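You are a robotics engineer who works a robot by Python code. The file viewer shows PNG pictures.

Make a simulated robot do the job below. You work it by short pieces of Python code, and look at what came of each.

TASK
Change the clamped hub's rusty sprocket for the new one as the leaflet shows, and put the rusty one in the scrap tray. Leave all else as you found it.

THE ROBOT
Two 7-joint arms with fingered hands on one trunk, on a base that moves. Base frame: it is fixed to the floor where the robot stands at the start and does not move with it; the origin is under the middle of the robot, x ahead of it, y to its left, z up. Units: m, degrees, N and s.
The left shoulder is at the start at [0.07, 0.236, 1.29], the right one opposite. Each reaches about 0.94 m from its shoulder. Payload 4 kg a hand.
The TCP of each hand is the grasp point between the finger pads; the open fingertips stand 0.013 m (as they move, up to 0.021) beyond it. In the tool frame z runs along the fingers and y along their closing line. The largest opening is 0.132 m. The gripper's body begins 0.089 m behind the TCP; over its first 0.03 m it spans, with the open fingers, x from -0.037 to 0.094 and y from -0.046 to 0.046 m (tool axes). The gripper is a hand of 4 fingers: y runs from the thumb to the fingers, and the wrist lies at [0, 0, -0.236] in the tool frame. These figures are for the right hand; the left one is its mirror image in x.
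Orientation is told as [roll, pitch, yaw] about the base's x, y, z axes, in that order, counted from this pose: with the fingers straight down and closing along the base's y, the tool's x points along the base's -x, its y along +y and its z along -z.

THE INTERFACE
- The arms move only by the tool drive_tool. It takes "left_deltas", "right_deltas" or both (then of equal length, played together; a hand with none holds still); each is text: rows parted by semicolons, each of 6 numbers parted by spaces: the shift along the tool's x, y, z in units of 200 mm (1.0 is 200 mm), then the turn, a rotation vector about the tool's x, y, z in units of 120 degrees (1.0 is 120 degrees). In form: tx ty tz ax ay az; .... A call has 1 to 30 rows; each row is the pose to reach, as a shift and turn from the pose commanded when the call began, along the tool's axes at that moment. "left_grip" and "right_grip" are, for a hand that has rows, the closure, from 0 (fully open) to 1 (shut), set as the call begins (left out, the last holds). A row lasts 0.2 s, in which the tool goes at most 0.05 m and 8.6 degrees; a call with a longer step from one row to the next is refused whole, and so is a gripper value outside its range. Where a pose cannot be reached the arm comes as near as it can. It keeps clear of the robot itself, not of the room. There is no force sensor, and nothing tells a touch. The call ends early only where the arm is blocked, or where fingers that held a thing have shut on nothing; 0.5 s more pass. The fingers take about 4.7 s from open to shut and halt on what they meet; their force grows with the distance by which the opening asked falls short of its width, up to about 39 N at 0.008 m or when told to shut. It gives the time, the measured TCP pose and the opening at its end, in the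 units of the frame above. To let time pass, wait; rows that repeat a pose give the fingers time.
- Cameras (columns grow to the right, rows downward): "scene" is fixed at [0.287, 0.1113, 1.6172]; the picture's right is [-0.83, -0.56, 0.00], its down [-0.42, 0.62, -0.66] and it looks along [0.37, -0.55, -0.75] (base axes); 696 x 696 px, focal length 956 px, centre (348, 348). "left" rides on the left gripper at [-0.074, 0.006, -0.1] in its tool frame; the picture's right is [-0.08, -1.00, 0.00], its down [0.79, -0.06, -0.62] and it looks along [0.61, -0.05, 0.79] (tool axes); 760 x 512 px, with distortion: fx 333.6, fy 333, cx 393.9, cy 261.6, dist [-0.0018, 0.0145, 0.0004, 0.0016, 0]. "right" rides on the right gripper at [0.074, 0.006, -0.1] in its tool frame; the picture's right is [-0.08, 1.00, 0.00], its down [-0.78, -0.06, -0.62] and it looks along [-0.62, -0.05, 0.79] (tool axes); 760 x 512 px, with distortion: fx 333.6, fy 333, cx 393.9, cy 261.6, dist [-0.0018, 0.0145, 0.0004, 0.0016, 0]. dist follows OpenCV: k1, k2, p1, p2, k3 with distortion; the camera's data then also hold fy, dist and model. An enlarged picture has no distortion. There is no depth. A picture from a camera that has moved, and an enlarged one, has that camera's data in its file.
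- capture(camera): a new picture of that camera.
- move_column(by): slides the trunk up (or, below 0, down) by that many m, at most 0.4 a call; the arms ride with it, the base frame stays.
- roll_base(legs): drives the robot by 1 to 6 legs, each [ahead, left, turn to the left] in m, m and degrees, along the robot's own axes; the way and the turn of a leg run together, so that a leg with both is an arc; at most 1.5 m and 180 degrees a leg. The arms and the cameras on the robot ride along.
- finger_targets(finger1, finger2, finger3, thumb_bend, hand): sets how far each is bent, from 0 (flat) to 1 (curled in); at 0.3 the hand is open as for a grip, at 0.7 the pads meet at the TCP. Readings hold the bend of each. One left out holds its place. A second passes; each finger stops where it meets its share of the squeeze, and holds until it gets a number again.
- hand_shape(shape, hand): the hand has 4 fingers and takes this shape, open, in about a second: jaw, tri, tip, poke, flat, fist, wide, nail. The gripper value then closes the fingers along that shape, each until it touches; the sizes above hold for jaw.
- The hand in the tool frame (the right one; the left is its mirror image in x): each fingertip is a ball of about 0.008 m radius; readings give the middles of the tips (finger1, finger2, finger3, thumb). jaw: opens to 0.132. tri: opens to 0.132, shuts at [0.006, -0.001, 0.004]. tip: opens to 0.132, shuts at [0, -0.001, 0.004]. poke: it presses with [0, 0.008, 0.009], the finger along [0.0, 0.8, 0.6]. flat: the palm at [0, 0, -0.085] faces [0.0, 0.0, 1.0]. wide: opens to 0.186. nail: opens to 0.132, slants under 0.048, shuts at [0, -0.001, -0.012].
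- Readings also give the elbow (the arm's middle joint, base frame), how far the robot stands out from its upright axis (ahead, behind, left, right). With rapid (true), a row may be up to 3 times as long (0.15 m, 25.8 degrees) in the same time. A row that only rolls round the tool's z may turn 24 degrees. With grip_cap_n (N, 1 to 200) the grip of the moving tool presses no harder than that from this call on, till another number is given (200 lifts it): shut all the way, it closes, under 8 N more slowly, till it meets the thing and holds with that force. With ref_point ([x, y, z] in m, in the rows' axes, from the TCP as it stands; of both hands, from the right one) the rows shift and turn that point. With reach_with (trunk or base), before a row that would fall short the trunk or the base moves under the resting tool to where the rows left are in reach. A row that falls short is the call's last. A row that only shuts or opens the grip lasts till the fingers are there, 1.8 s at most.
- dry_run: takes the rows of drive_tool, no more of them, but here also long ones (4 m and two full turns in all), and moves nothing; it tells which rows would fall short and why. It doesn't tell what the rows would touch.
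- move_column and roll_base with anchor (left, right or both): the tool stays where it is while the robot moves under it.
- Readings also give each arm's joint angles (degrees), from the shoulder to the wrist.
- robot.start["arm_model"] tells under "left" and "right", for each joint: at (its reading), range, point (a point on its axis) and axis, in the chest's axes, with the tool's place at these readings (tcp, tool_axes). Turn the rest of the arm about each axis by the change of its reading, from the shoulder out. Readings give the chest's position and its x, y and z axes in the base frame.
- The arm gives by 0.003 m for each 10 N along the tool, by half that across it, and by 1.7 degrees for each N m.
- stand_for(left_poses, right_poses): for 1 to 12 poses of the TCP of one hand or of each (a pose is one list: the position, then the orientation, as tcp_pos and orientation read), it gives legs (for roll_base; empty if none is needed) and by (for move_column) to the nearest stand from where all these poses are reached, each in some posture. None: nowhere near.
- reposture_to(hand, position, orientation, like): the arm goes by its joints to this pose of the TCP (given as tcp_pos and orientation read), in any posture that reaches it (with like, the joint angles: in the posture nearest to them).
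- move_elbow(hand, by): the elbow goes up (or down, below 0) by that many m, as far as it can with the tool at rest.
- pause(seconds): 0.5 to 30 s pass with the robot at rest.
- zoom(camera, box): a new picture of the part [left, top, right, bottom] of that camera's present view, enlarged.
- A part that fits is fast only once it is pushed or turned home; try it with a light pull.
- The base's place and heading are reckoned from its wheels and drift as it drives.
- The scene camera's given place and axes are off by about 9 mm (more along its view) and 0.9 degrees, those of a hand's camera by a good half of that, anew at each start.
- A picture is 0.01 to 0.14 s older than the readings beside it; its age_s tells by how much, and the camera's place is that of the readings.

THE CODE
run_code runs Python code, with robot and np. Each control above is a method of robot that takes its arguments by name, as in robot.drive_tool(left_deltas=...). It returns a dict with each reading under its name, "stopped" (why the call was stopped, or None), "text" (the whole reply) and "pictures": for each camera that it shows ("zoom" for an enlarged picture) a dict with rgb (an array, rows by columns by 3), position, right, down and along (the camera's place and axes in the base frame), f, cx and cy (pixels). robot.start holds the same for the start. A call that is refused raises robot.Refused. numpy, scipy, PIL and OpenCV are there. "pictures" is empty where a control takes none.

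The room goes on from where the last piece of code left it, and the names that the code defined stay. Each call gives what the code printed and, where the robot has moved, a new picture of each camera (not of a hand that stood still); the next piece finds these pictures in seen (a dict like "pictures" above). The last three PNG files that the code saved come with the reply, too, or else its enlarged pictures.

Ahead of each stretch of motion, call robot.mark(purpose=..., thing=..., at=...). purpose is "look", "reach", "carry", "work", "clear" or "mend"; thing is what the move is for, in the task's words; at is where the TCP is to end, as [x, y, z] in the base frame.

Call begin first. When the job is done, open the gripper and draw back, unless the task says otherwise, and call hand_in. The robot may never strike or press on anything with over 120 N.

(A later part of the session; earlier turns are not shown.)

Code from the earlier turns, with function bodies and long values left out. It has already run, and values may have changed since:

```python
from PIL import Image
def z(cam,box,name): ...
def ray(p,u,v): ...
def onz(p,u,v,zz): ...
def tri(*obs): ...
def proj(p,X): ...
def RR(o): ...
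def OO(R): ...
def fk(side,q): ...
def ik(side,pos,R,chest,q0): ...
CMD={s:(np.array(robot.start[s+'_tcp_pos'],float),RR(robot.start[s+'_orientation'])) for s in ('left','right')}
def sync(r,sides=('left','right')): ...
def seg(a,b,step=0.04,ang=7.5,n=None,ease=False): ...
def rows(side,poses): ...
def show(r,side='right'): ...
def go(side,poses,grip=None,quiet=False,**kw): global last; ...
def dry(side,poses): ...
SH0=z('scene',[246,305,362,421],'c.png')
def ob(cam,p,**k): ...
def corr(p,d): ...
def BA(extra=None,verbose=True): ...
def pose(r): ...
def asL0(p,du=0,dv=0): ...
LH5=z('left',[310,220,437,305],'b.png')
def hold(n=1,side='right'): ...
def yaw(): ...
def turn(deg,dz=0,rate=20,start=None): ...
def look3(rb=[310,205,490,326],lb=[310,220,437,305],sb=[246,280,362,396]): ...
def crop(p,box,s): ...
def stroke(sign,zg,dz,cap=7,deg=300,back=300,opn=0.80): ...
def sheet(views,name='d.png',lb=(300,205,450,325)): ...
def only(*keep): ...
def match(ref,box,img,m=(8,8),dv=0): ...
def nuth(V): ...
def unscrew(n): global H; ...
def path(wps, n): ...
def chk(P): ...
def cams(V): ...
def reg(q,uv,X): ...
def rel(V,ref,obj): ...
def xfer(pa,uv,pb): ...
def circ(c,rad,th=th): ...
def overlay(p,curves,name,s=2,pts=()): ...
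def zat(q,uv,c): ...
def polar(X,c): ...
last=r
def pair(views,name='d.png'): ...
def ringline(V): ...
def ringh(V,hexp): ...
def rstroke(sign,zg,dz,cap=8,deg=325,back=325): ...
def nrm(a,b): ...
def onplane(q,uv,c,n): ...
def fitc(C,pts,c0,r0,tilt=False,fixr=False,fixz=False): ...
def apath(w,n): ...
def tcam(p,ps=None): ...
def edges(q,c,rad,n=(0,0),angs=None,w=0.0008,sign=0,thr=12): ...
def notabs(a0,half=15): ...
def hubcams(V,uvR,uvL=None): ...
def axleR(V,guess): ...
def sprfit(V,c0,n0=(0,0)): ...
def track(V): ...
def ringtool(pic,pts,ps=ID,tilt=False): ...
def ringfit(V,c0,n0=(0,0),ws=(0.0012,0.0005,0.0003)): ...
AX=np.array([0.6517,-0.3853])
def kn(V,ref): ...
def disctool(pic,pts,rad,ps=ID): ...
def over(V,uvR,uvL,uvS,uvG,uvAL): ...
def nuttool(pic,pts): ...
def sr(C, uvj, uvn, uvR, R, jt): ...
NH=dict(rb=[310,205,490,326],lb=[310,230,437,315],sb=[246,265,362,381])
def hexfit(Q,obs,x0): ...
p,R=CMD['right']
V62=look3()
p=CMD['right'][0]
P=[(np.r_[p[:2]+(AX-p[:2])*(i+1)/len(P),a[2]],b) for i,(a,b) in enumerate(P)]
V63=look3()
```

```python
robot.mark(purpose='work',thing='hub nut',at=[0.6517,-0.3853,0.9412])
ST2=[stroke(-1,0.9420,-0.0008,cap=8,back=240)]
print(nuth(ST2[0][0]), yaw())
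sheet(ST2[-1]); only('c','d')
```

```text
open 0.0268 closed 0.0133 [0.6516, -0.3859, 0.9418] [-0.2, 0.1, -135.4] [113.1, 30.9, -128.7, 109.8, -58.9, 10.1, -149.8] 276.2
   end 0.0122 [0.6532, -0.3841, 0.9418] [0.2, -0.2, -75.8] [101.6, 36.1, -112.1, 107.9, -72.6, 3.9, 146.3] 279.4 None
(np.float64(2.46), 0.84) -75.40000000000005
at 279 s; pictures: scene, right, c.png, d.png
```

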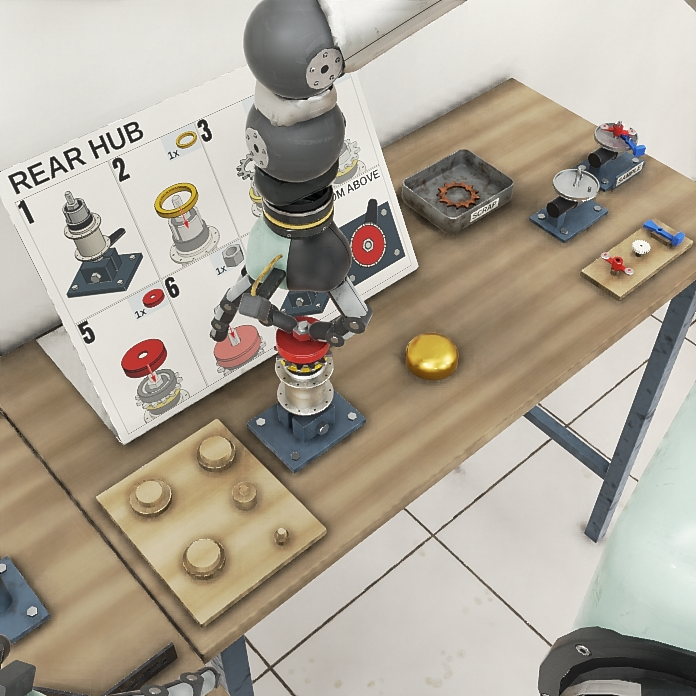

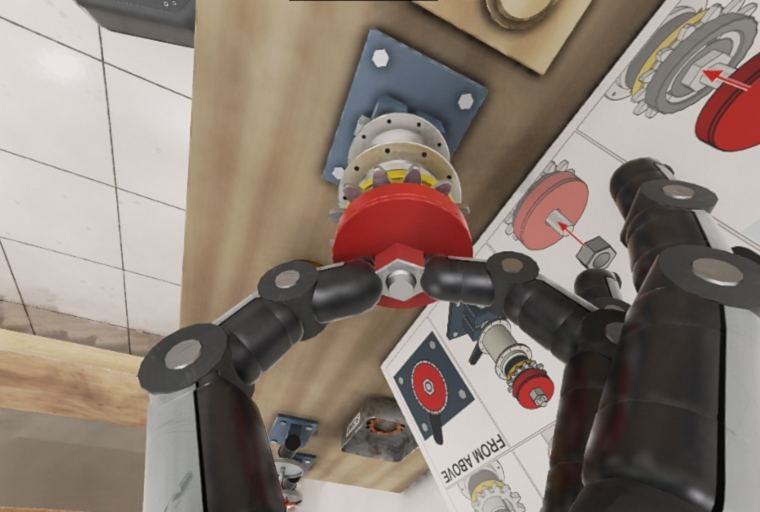

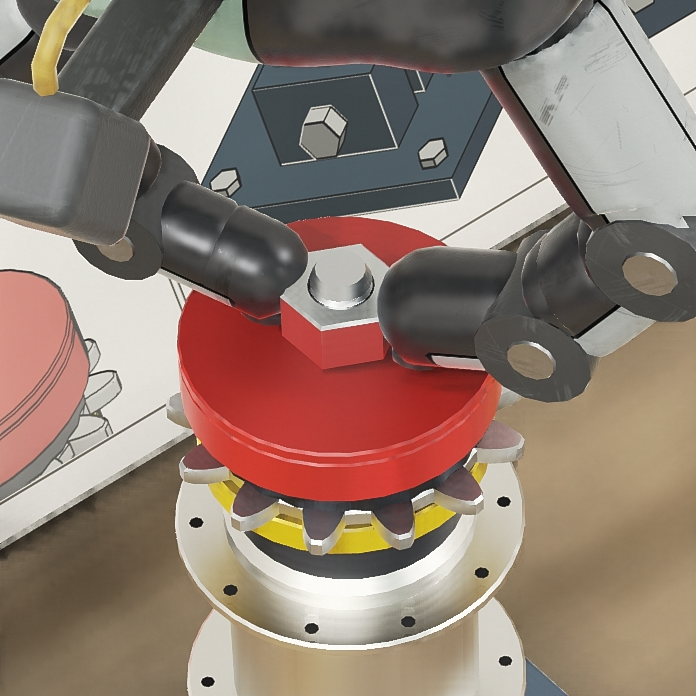

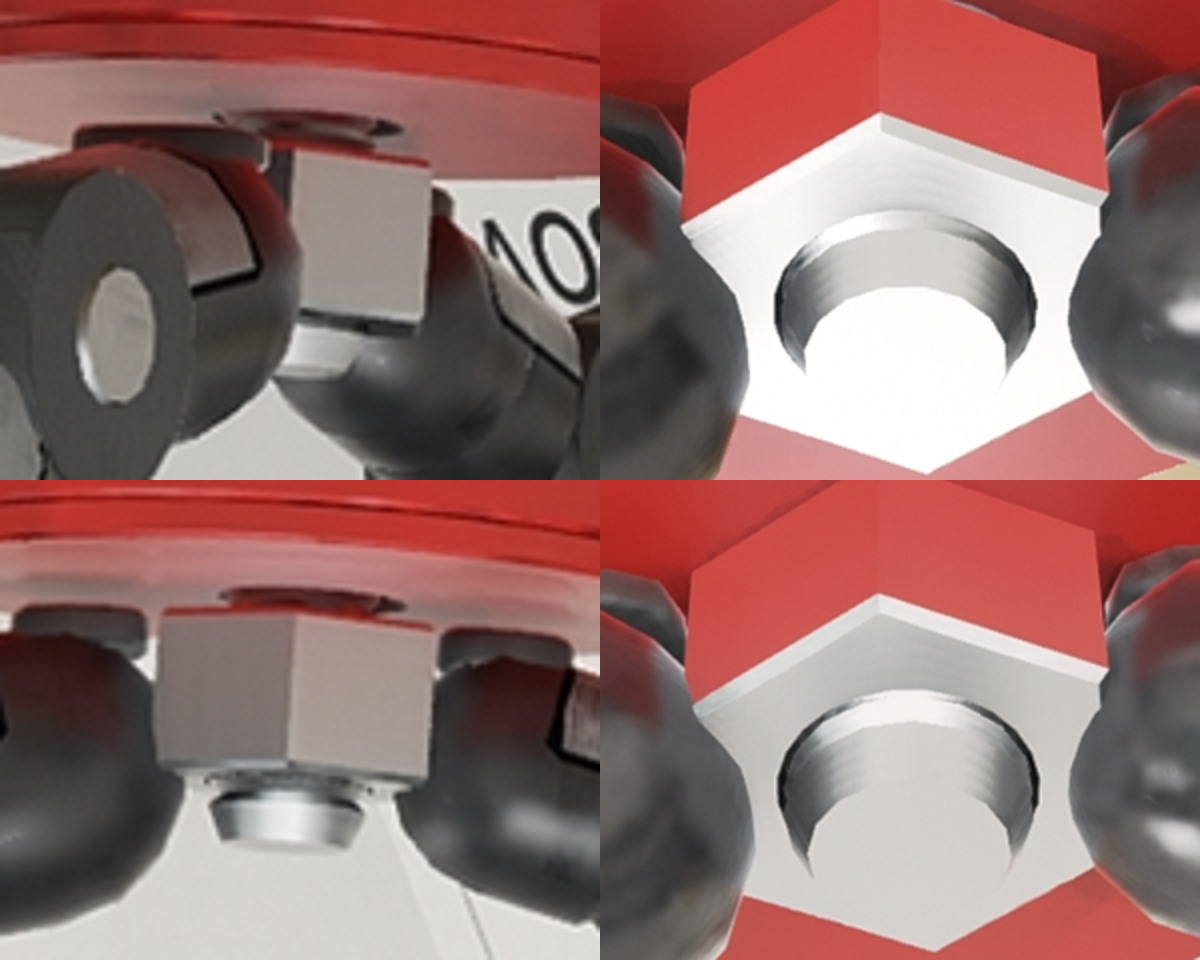

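```python
ST2.append(stroke(-1,0.9417,-0.0007,cap=7))
print(nuth(ST2[-1][0]), yaw())
sheet(ST2[-1]); only('c','d')
```

```text
open 0.0269 closed 0.0134 [0.6532, -0.3855, 0.9427] [-0.1, -0.1, -135.6] [112.3, 31.3, -127.6, 109.5, -59.8, 9.7, -150.0] 285.2
   end 0.0129 [0.6535, -0.3849, 0.9403] [0.3, -0.2, -75.7] [100.8, 36.5, -111.0, 108.1, -73.3, 3.3, 146.1] 288.2 None
(np.float64(1.65), 0.81) -75.40000000000005
at 288 s; pictures: scene, c.png, d.png
```

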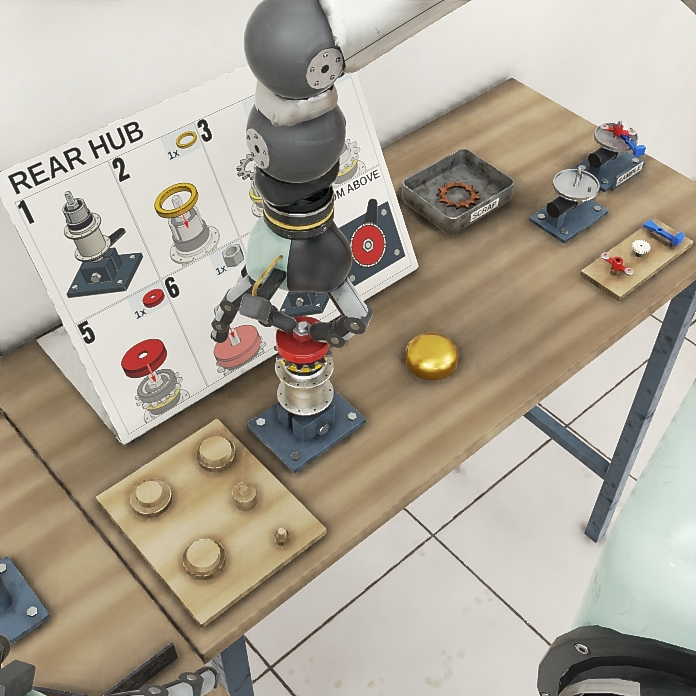

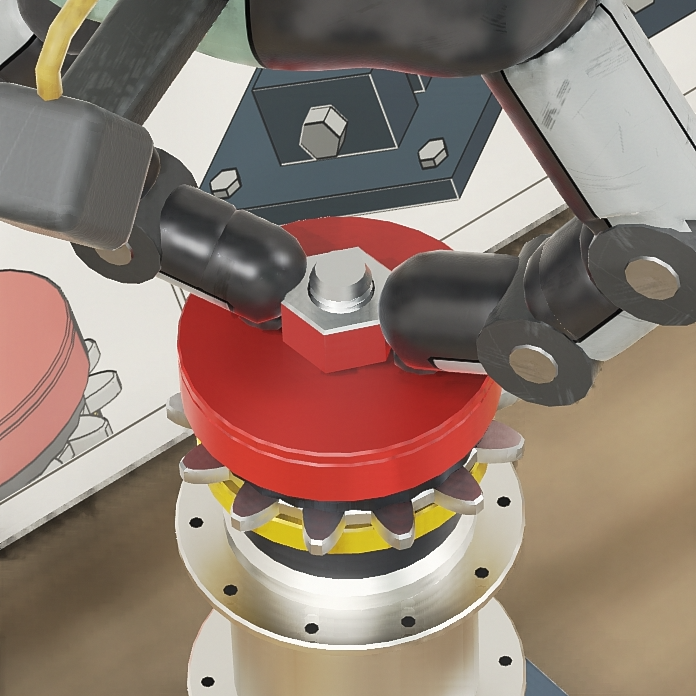

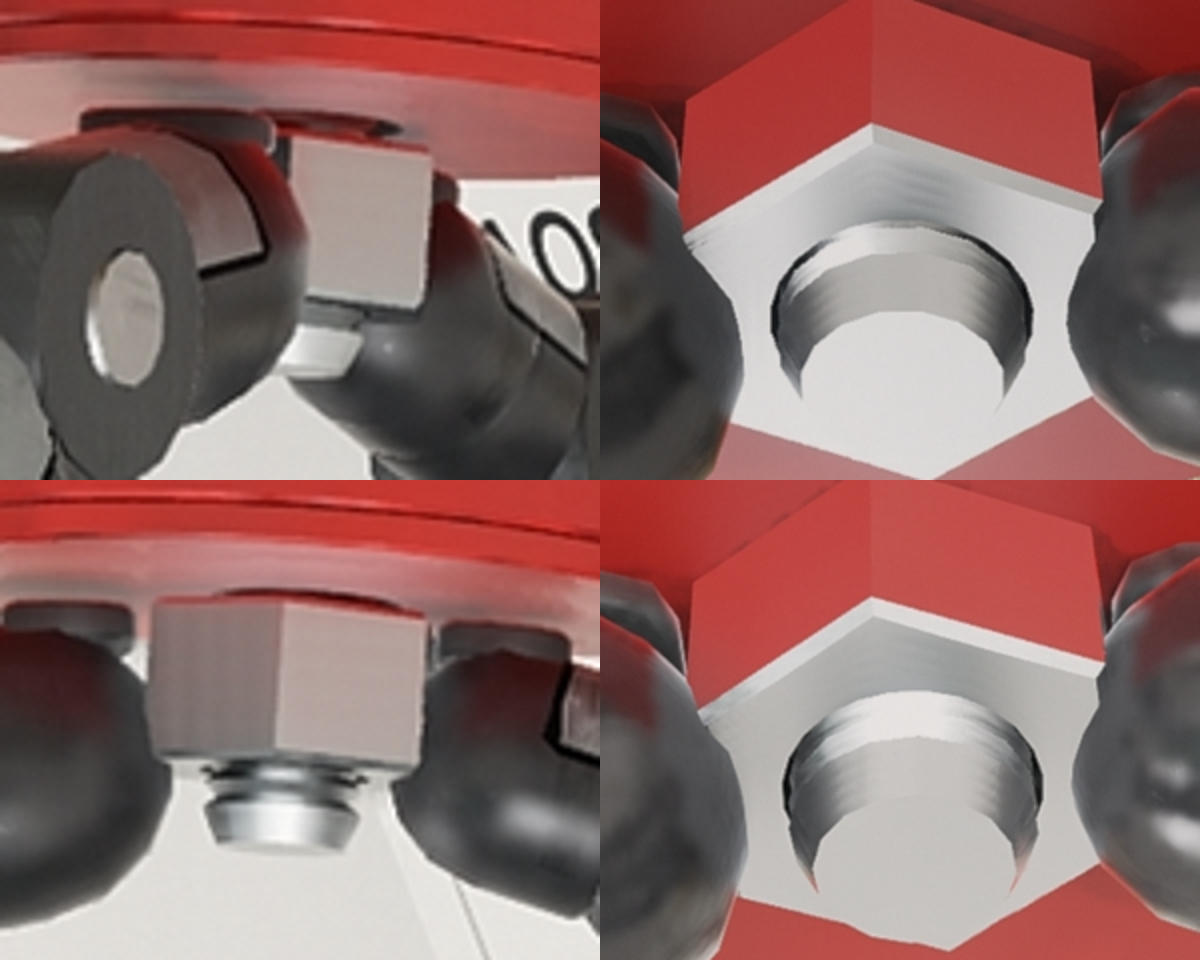

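```python
ST2.append(stroke(-1,0.9412,-0.0005,cap=7,deg=275))
print(nuth(ST2[-1][0]), yaw())
sheet(ST2[-1]); only('c','d')
```

```text
open 0.0267 closed 0.0135 [0.6519, -0.3853, 0.9412] [-0.1, 0.2, -135.4] [114.4, 30.1, -130.6, 110.0, -57.0, 10.7, -149.2] 294.0
   end 0.0129 [0.6519, -0.3848, 0.9407] [-0.3, -0.1, -50.4] [101.9, 35.8, -112.6, 107.8, -72.4, 4.3, 121.2] 296.9 None
(np.float64(0.76), 0.78) -50.400000000000034
at 297 s; pictures: scene, right, c.png, d.png
```

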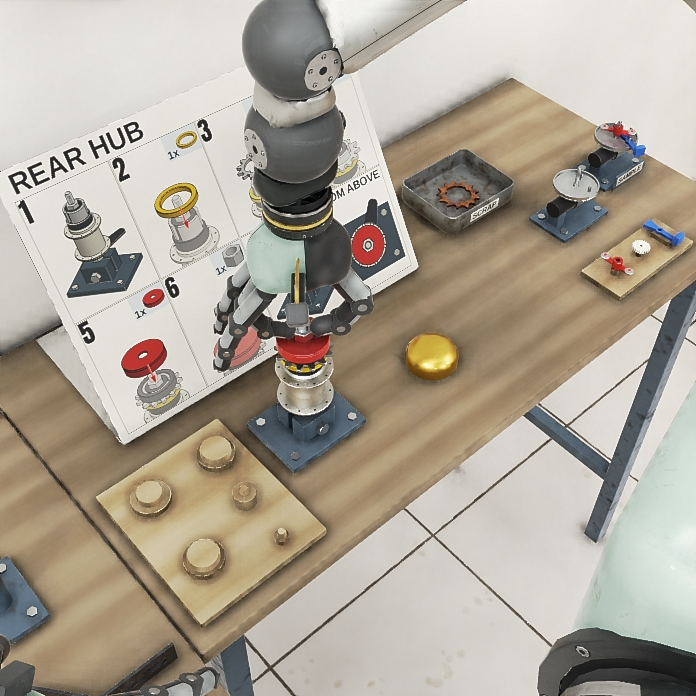

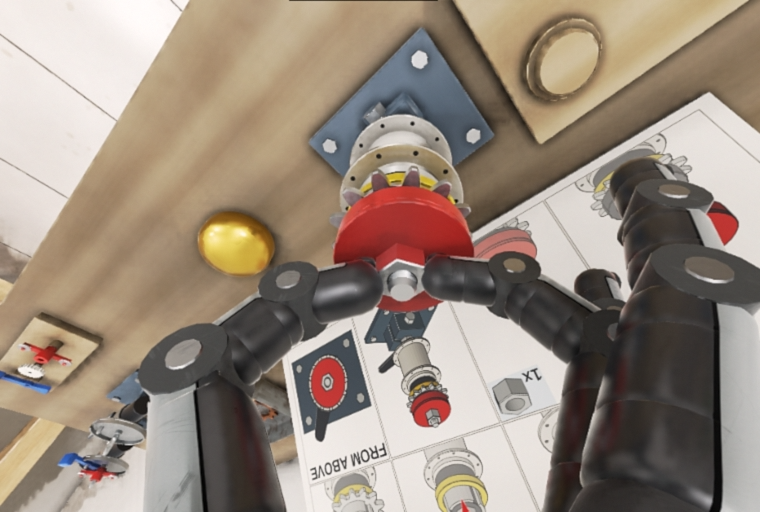

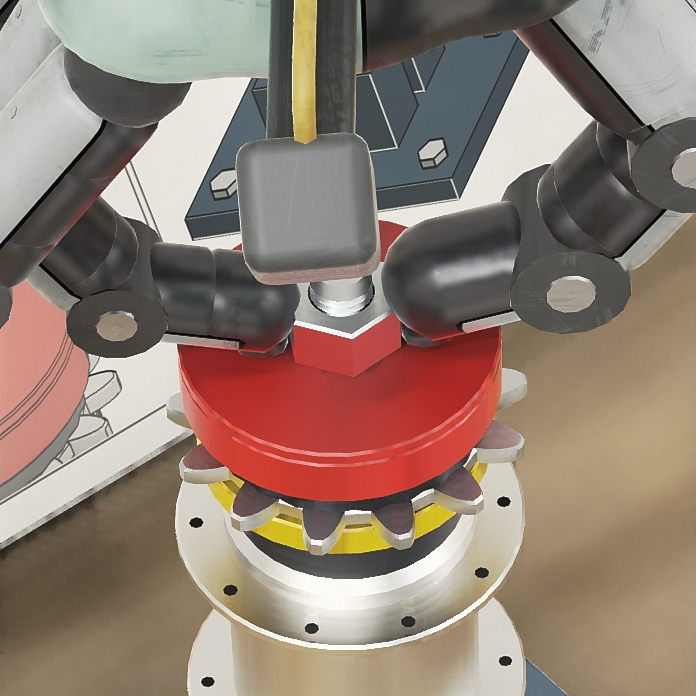

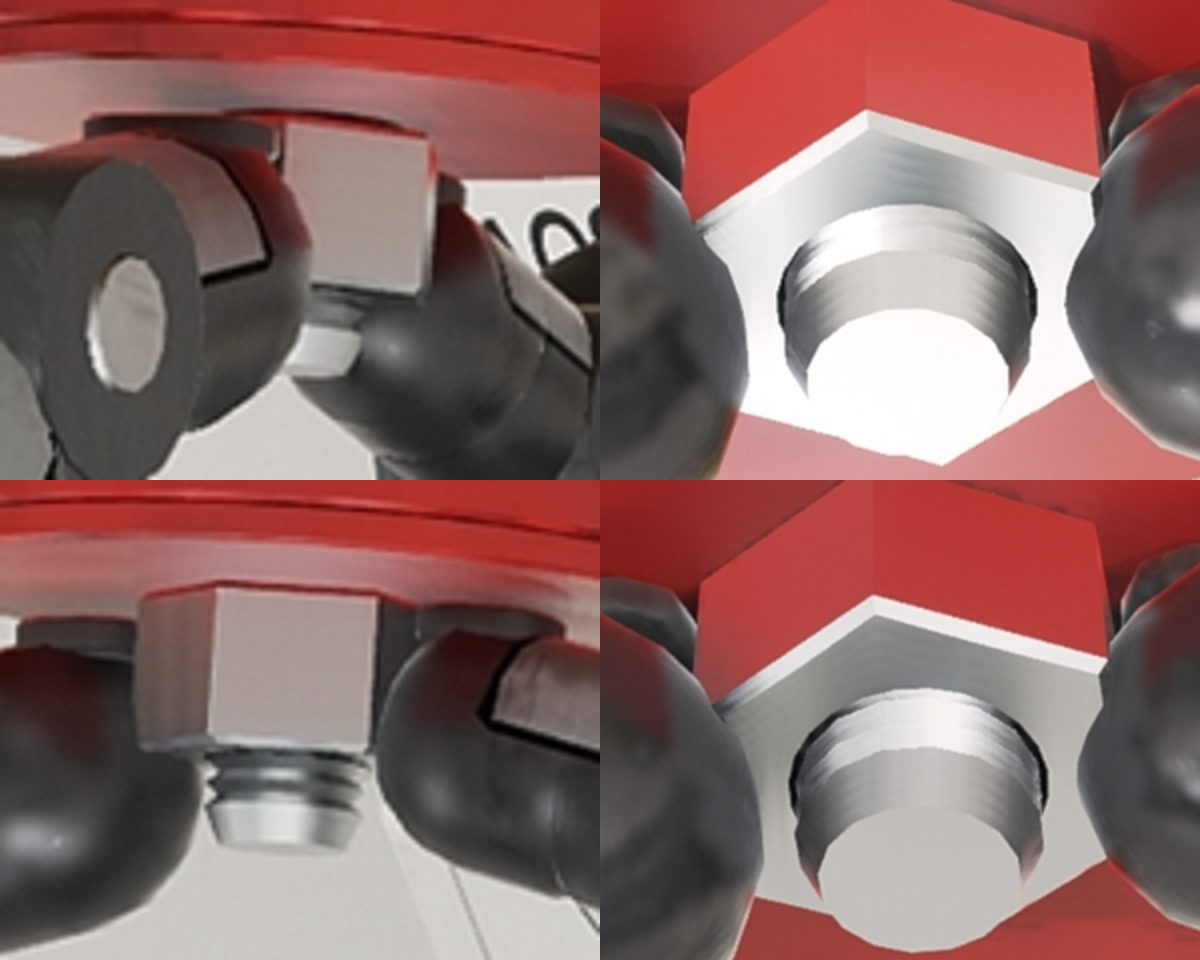

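```python
r=go('right',turn(-40,dz=-0.0001,rate=14))
W1=look3()
sheet([ST2[-1][1],W1]); only('c','d')
```

```text
t 298.0 stopped None pos [0.6522, -0.3852, 0.9408] ori [-0.2, -0.1, -90.4] open 0.0132 
  bend [0.26, 0.72, 0.26, 0.55] tips [[0.0231, 0.0776, 0.0039], [-0.0001, 0.014, -0.011], [-0.0223, 0.078, 0.0042], [0.0005, -0.0159, -0.0125]] 
  q [102.1, 35.9, -113.0, 107.8, -72.0, 4.5, 161.0] cmd [ 0.6517 -0.3853  0.9406] [  0.    0.  -90.4] chest [0.1581, -0.2059, 1.2901]
at 298 s; pictures: scene, right, c.png, d.png
```

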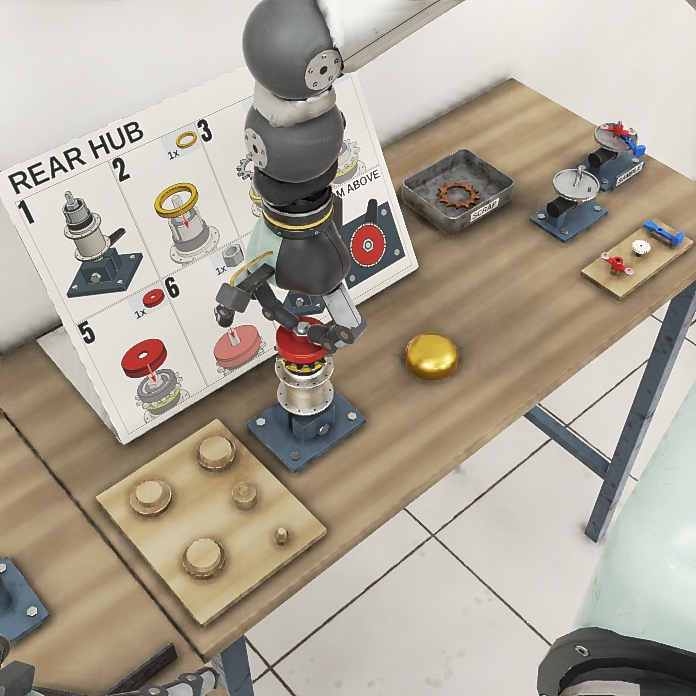

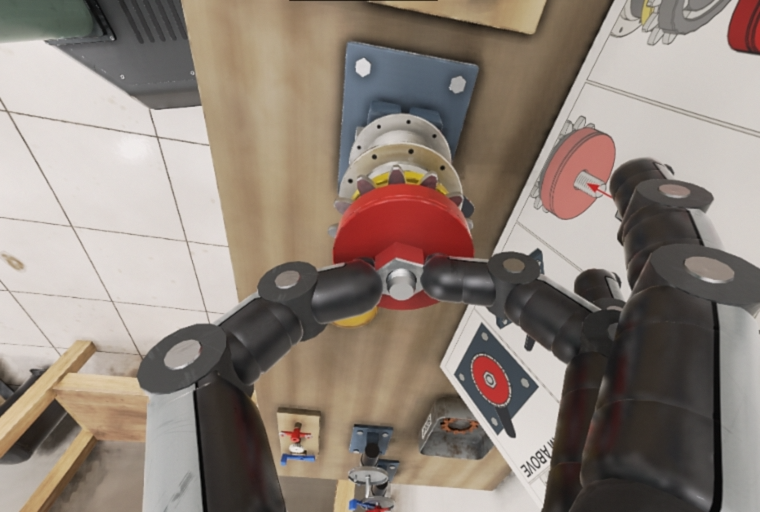

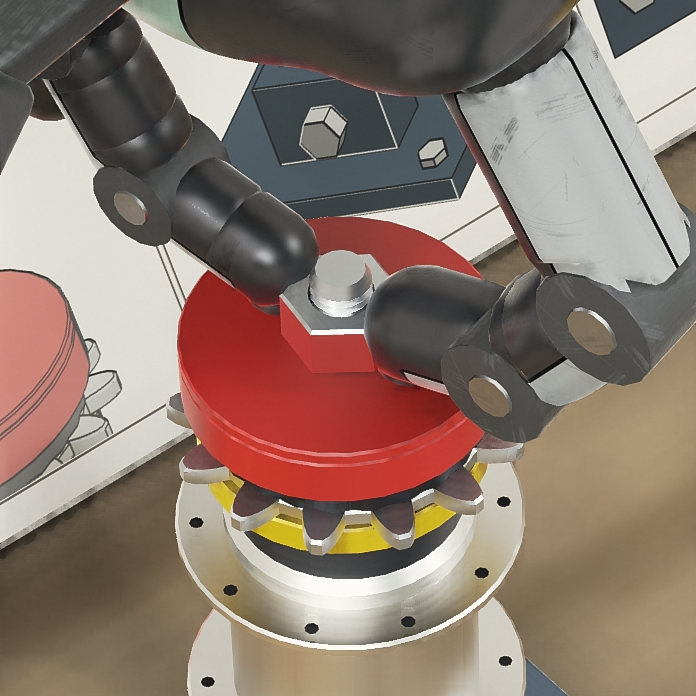

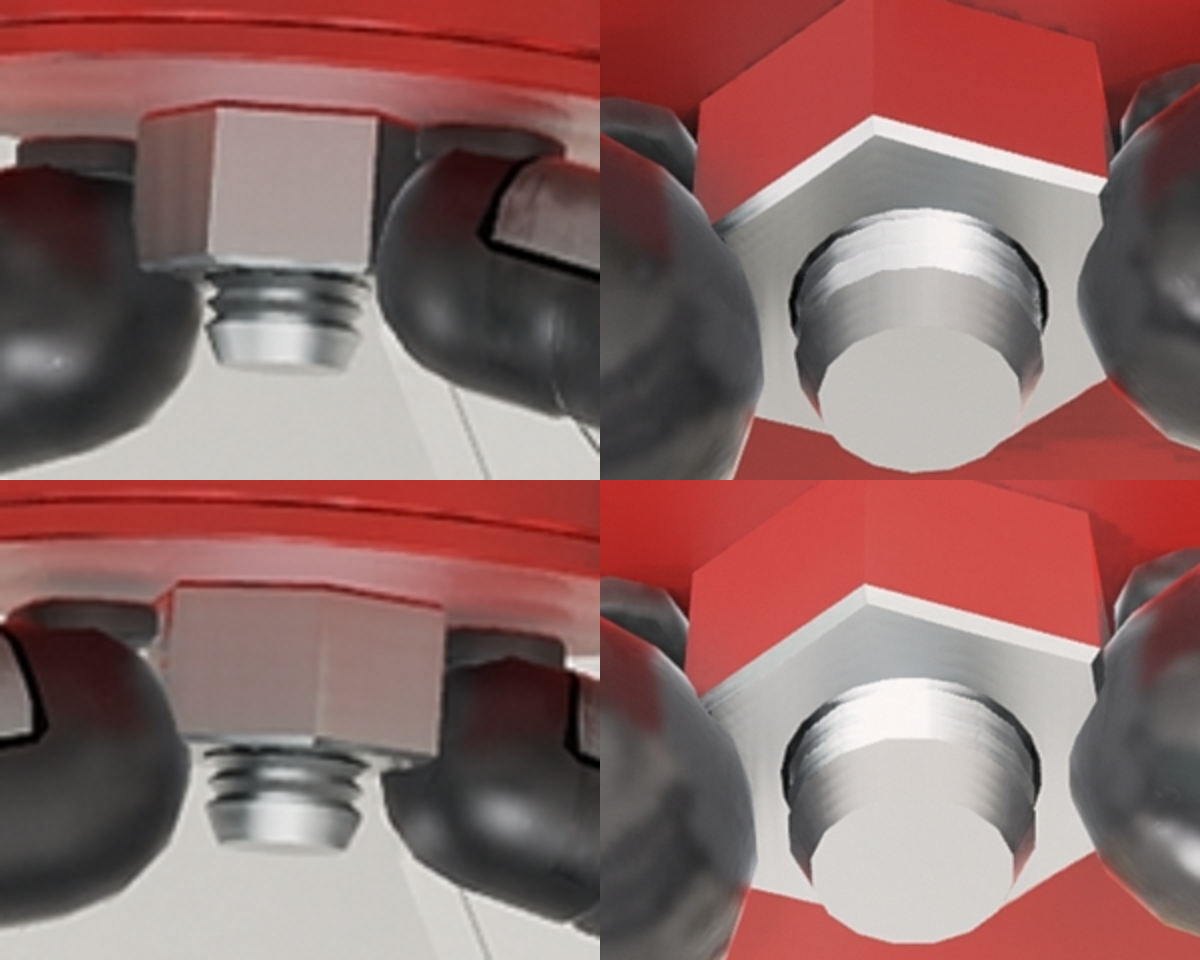

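```python
for n in ['SH0','SH5','LH0','LH5']:
    p=globals()[n]; print(n,p['rgb'].shape,p['f'],p['cx'],p['cy'],p['position'])
for p in W1: print(p['rgb'].shape,p['f'],p['cx'],p['cy'],p['position'])
import cv2
def resamp(p,q):
    s=q['f']/p['f']
    M=np.array([[s,0,q['cx']-s*p['cx']],[0,s,q['cy']-s*p['cy']]])
    return cv2.warpAffine(p['rgb'],M,(q['rgb'].shape[1],q['rgb'].shape[0]),flags=cv2.INTER_CUBIC)
A=dict(W1[2]);A['rgb']=resamp(SH0,W1[2])
B=dict(W1[1]);B['rgb']=resamp(LH5,W1[1])
Image.fromarray(np.vstack([np.hstack([crop(A,(265,240,415,390),4),crop(W1[2],(265,240,415,390),4)]),np.hstack([crop(B,(300,205,450,325),4),crop(W1[1],(300,205,450,325),4)])])).save('d.png'); only('d')
```

```text
SH0 (696, 696, 3) 5736.7 612.0 258.0 [0.287  0.1113 1.6172]
SH5 (696, 696, 3) 5736.7 612.0 408.0 [0.287  0.1113 1.6172]
LH0 (511, 760, 3) 1995.2 502.4 429.7 [0.5125 0.099  1.0141]
LH5 (511, 760, 3) 1995.2 502.4 250.3 [0.514  0.1013 1.0131]
(511, 760, 3) 1405.4 354.7 239.1 [ 0.6592 -0.3119  1.042 ]
(511, 760, 3) 1995.2 502.4 250.3 [0.5142 0.1002 1.0117]
(696, 696, 3) 5736.7 612.0 408.0 [0.287  0.1113 1.6172]
at 298 s; pictures: d.png
```

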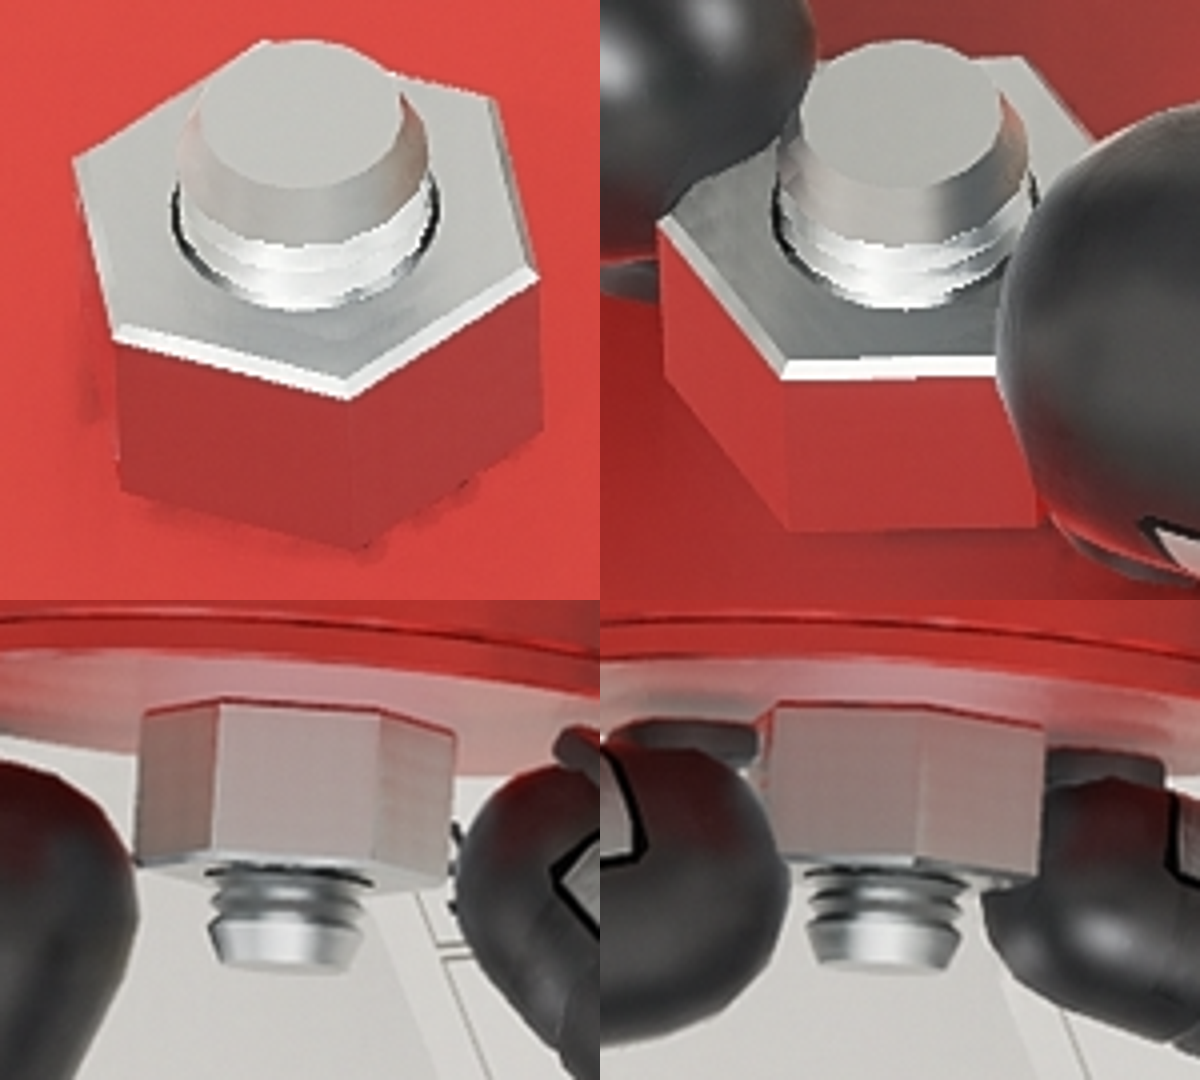

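```python
ST2.append(stroke(-1,0.9408,-0.0001,cap=8,deg=50,back=185.5))
print(yaw())
sheet(ST2[-1]); only('c','d')
```

```text
open 0.0262 closed 0.0124 [0.6515, -0.3851, 0.9402] [-0.3, -0.2, 95.1] [111.5, 32.0, -126.3, 109.8, -60.8, 8.8, -20.9] 303.0
   end 0.0121 [0.6518, -0.3845, 0.9415] [-0.2, -0.1, 45.2] [107.5, 33.7, -120.6, 109.1, -65.9, 6.8, 27.7] 304.1 None
45.099999999999994
at 304 s; pictures: scene, right, c.png, d.png
```

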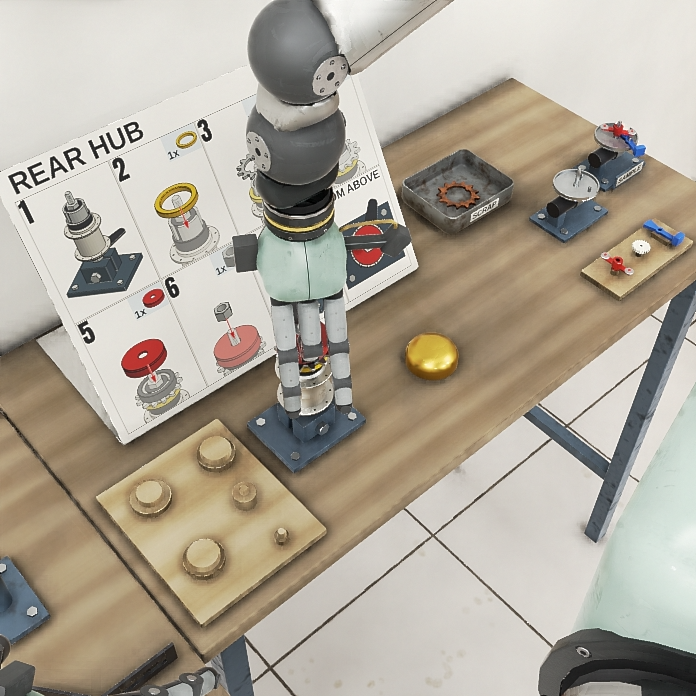

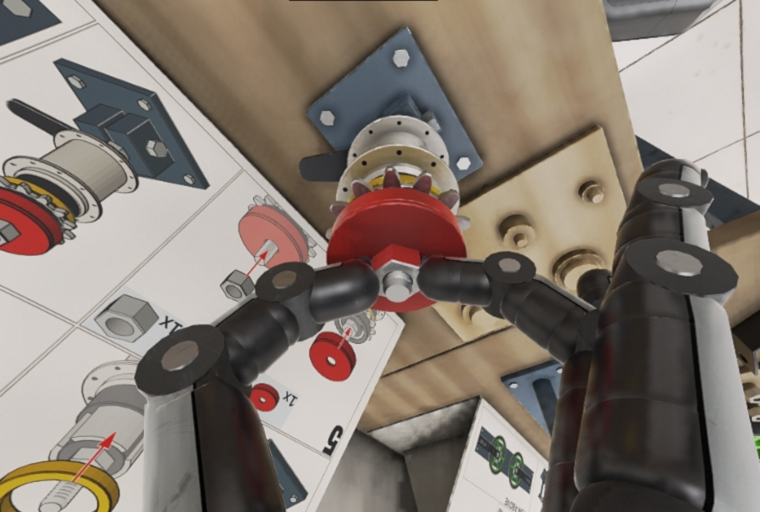

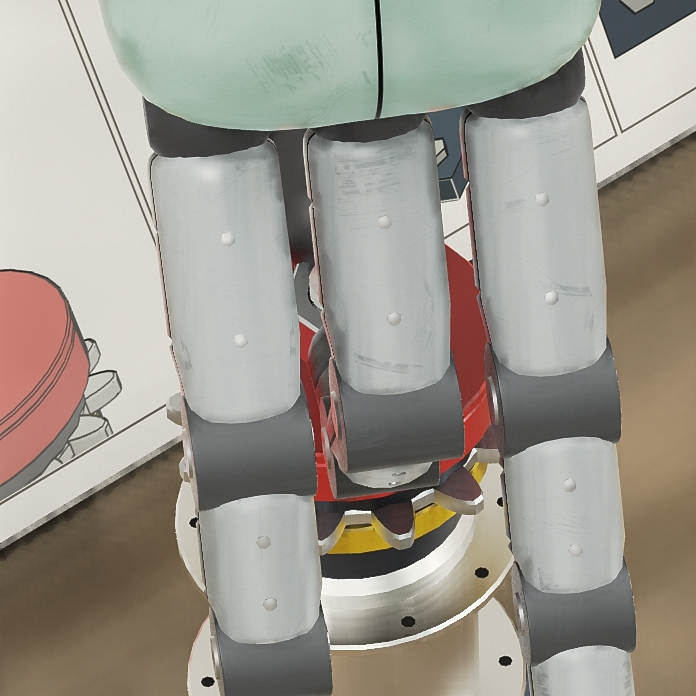

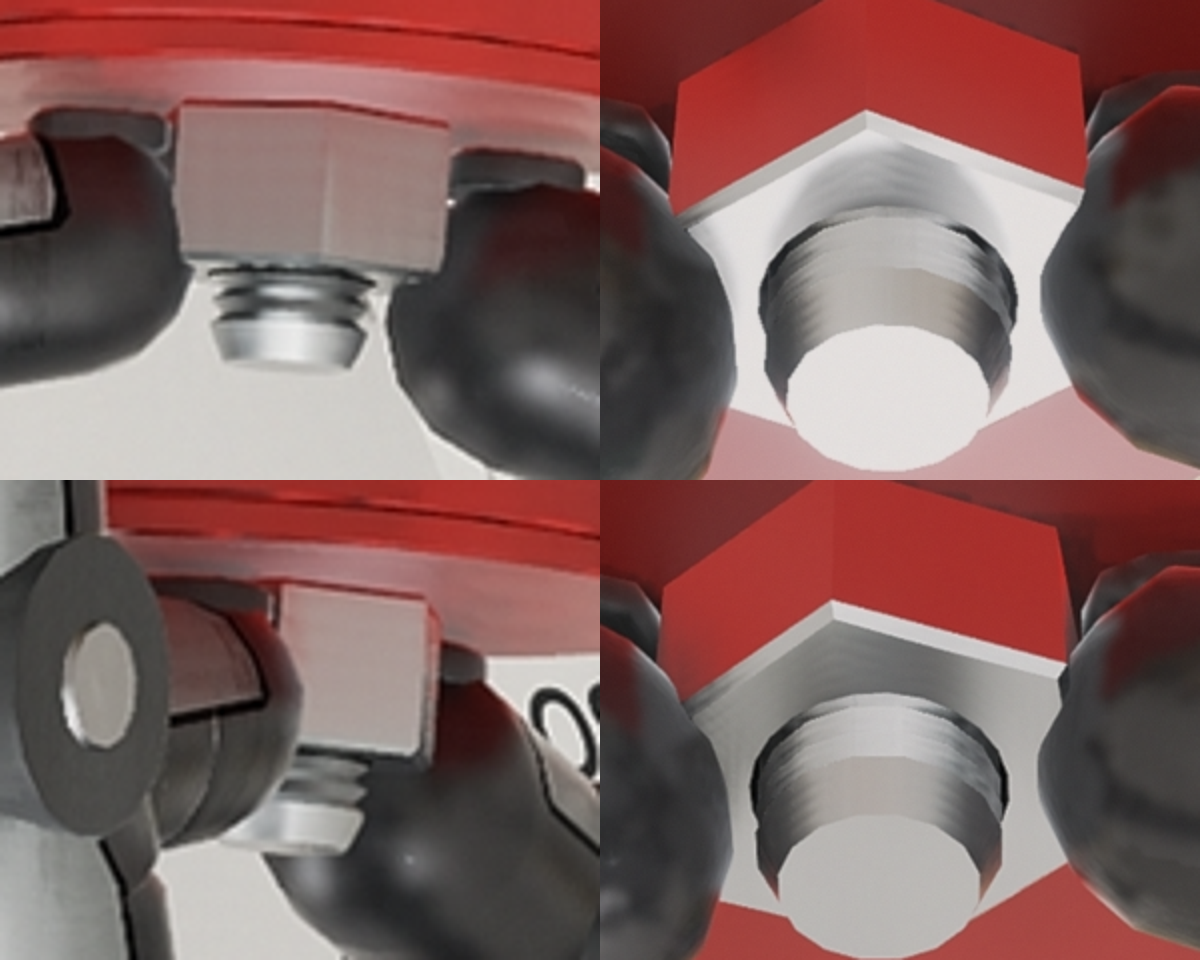

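```python
r=go('right',turn(-30,dz=-0.0001,rate=10))
W2=look3()
sheet([ST2[-1][1],W2]); only('c','d')
```

```text
t 305.0 stopped None pos [0.6501, -0.3859, 0.9419] ori [-0.3, 0.0, 15.1] open 0.013 
  bend [0.17, 0.72, 0.26, 0.55] tips [[0.0231, 0.0858, 0.0009], [0.0004, 0.0138, -0.0094], [-0.0232, 0.0782, 0.0036], [0.0, -0.017, -0.0134]] 
  q [105.4, 34.7, -117.6, 108.8, -68.5, 5.9, 57.0] cmd [ 0.6517 -0.3853  0.9406] [ 0.   0.  15.1] chest [0.1578, -0.2051, 1.2896]
at 305 s; pictures: scene, right, c.png, d.png
```

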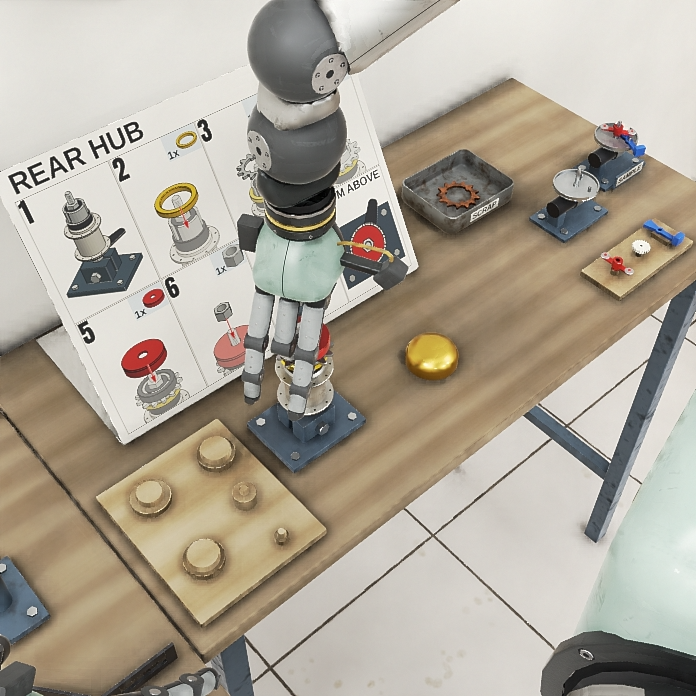

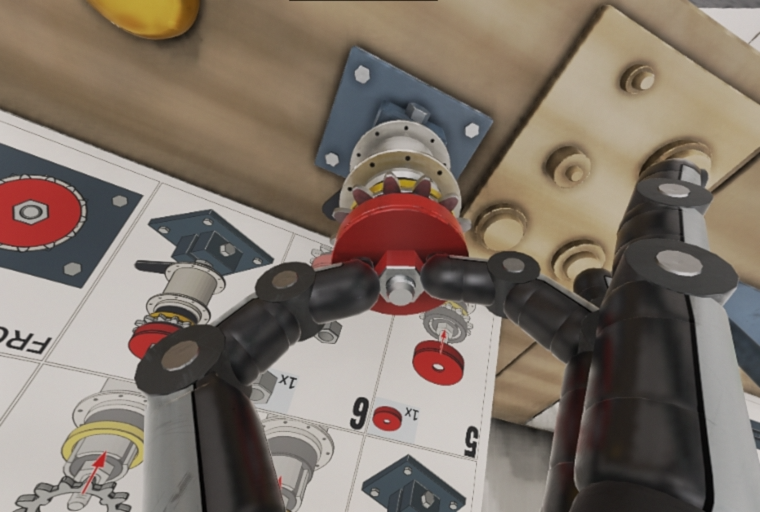

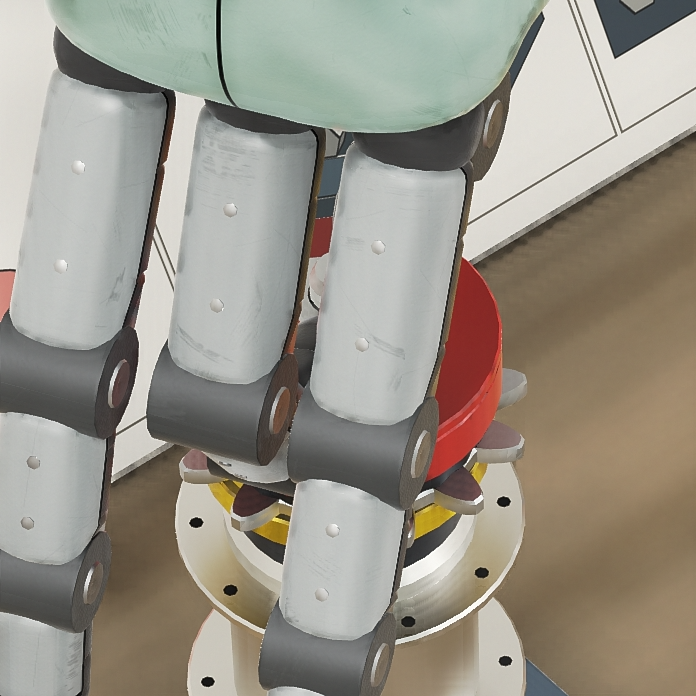

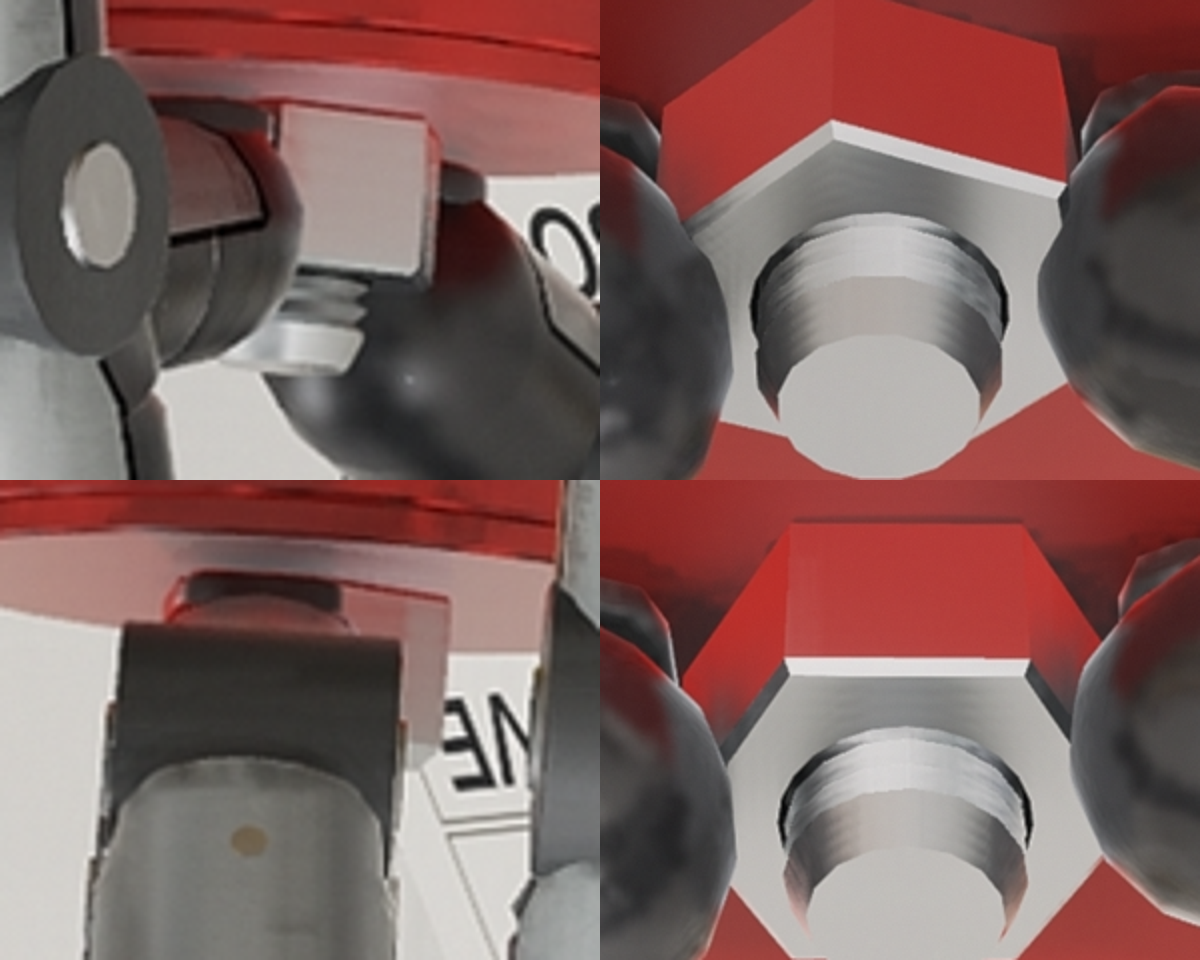

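```python
r=go('right',turn(-55,dz=-0.0001,rate=11),grip=1.0,grip_cap_n=15)
W3=look3()
sheet([W2,W3]); only('c','d')
```

```text
t 306.4 stopped None pos [0.6522, -0.3826, 0.9416] ori [0.0, -0.3, -39.6] open 0.0124 
  bend [0.19, 0.72, 0.27, 0.56] tips [[0.0227, 0.0845, 0.0019], [0.0002, 0.0133, -0.011], [-0.0238, 0.0768, 0.0031], [0.0005, -0.0162, -0.0123]] 
  q [102.5, 35.7, -113.5, 108.1, -71.5, 4.4, 110.6] cmd [ 0.6517 -0.3853  0.9405] [  0.    0.  -39.9] chest [0.1586, -0.2049, 1.2888]
at 306 s; pictures: scene, right, c.png, d.png
```

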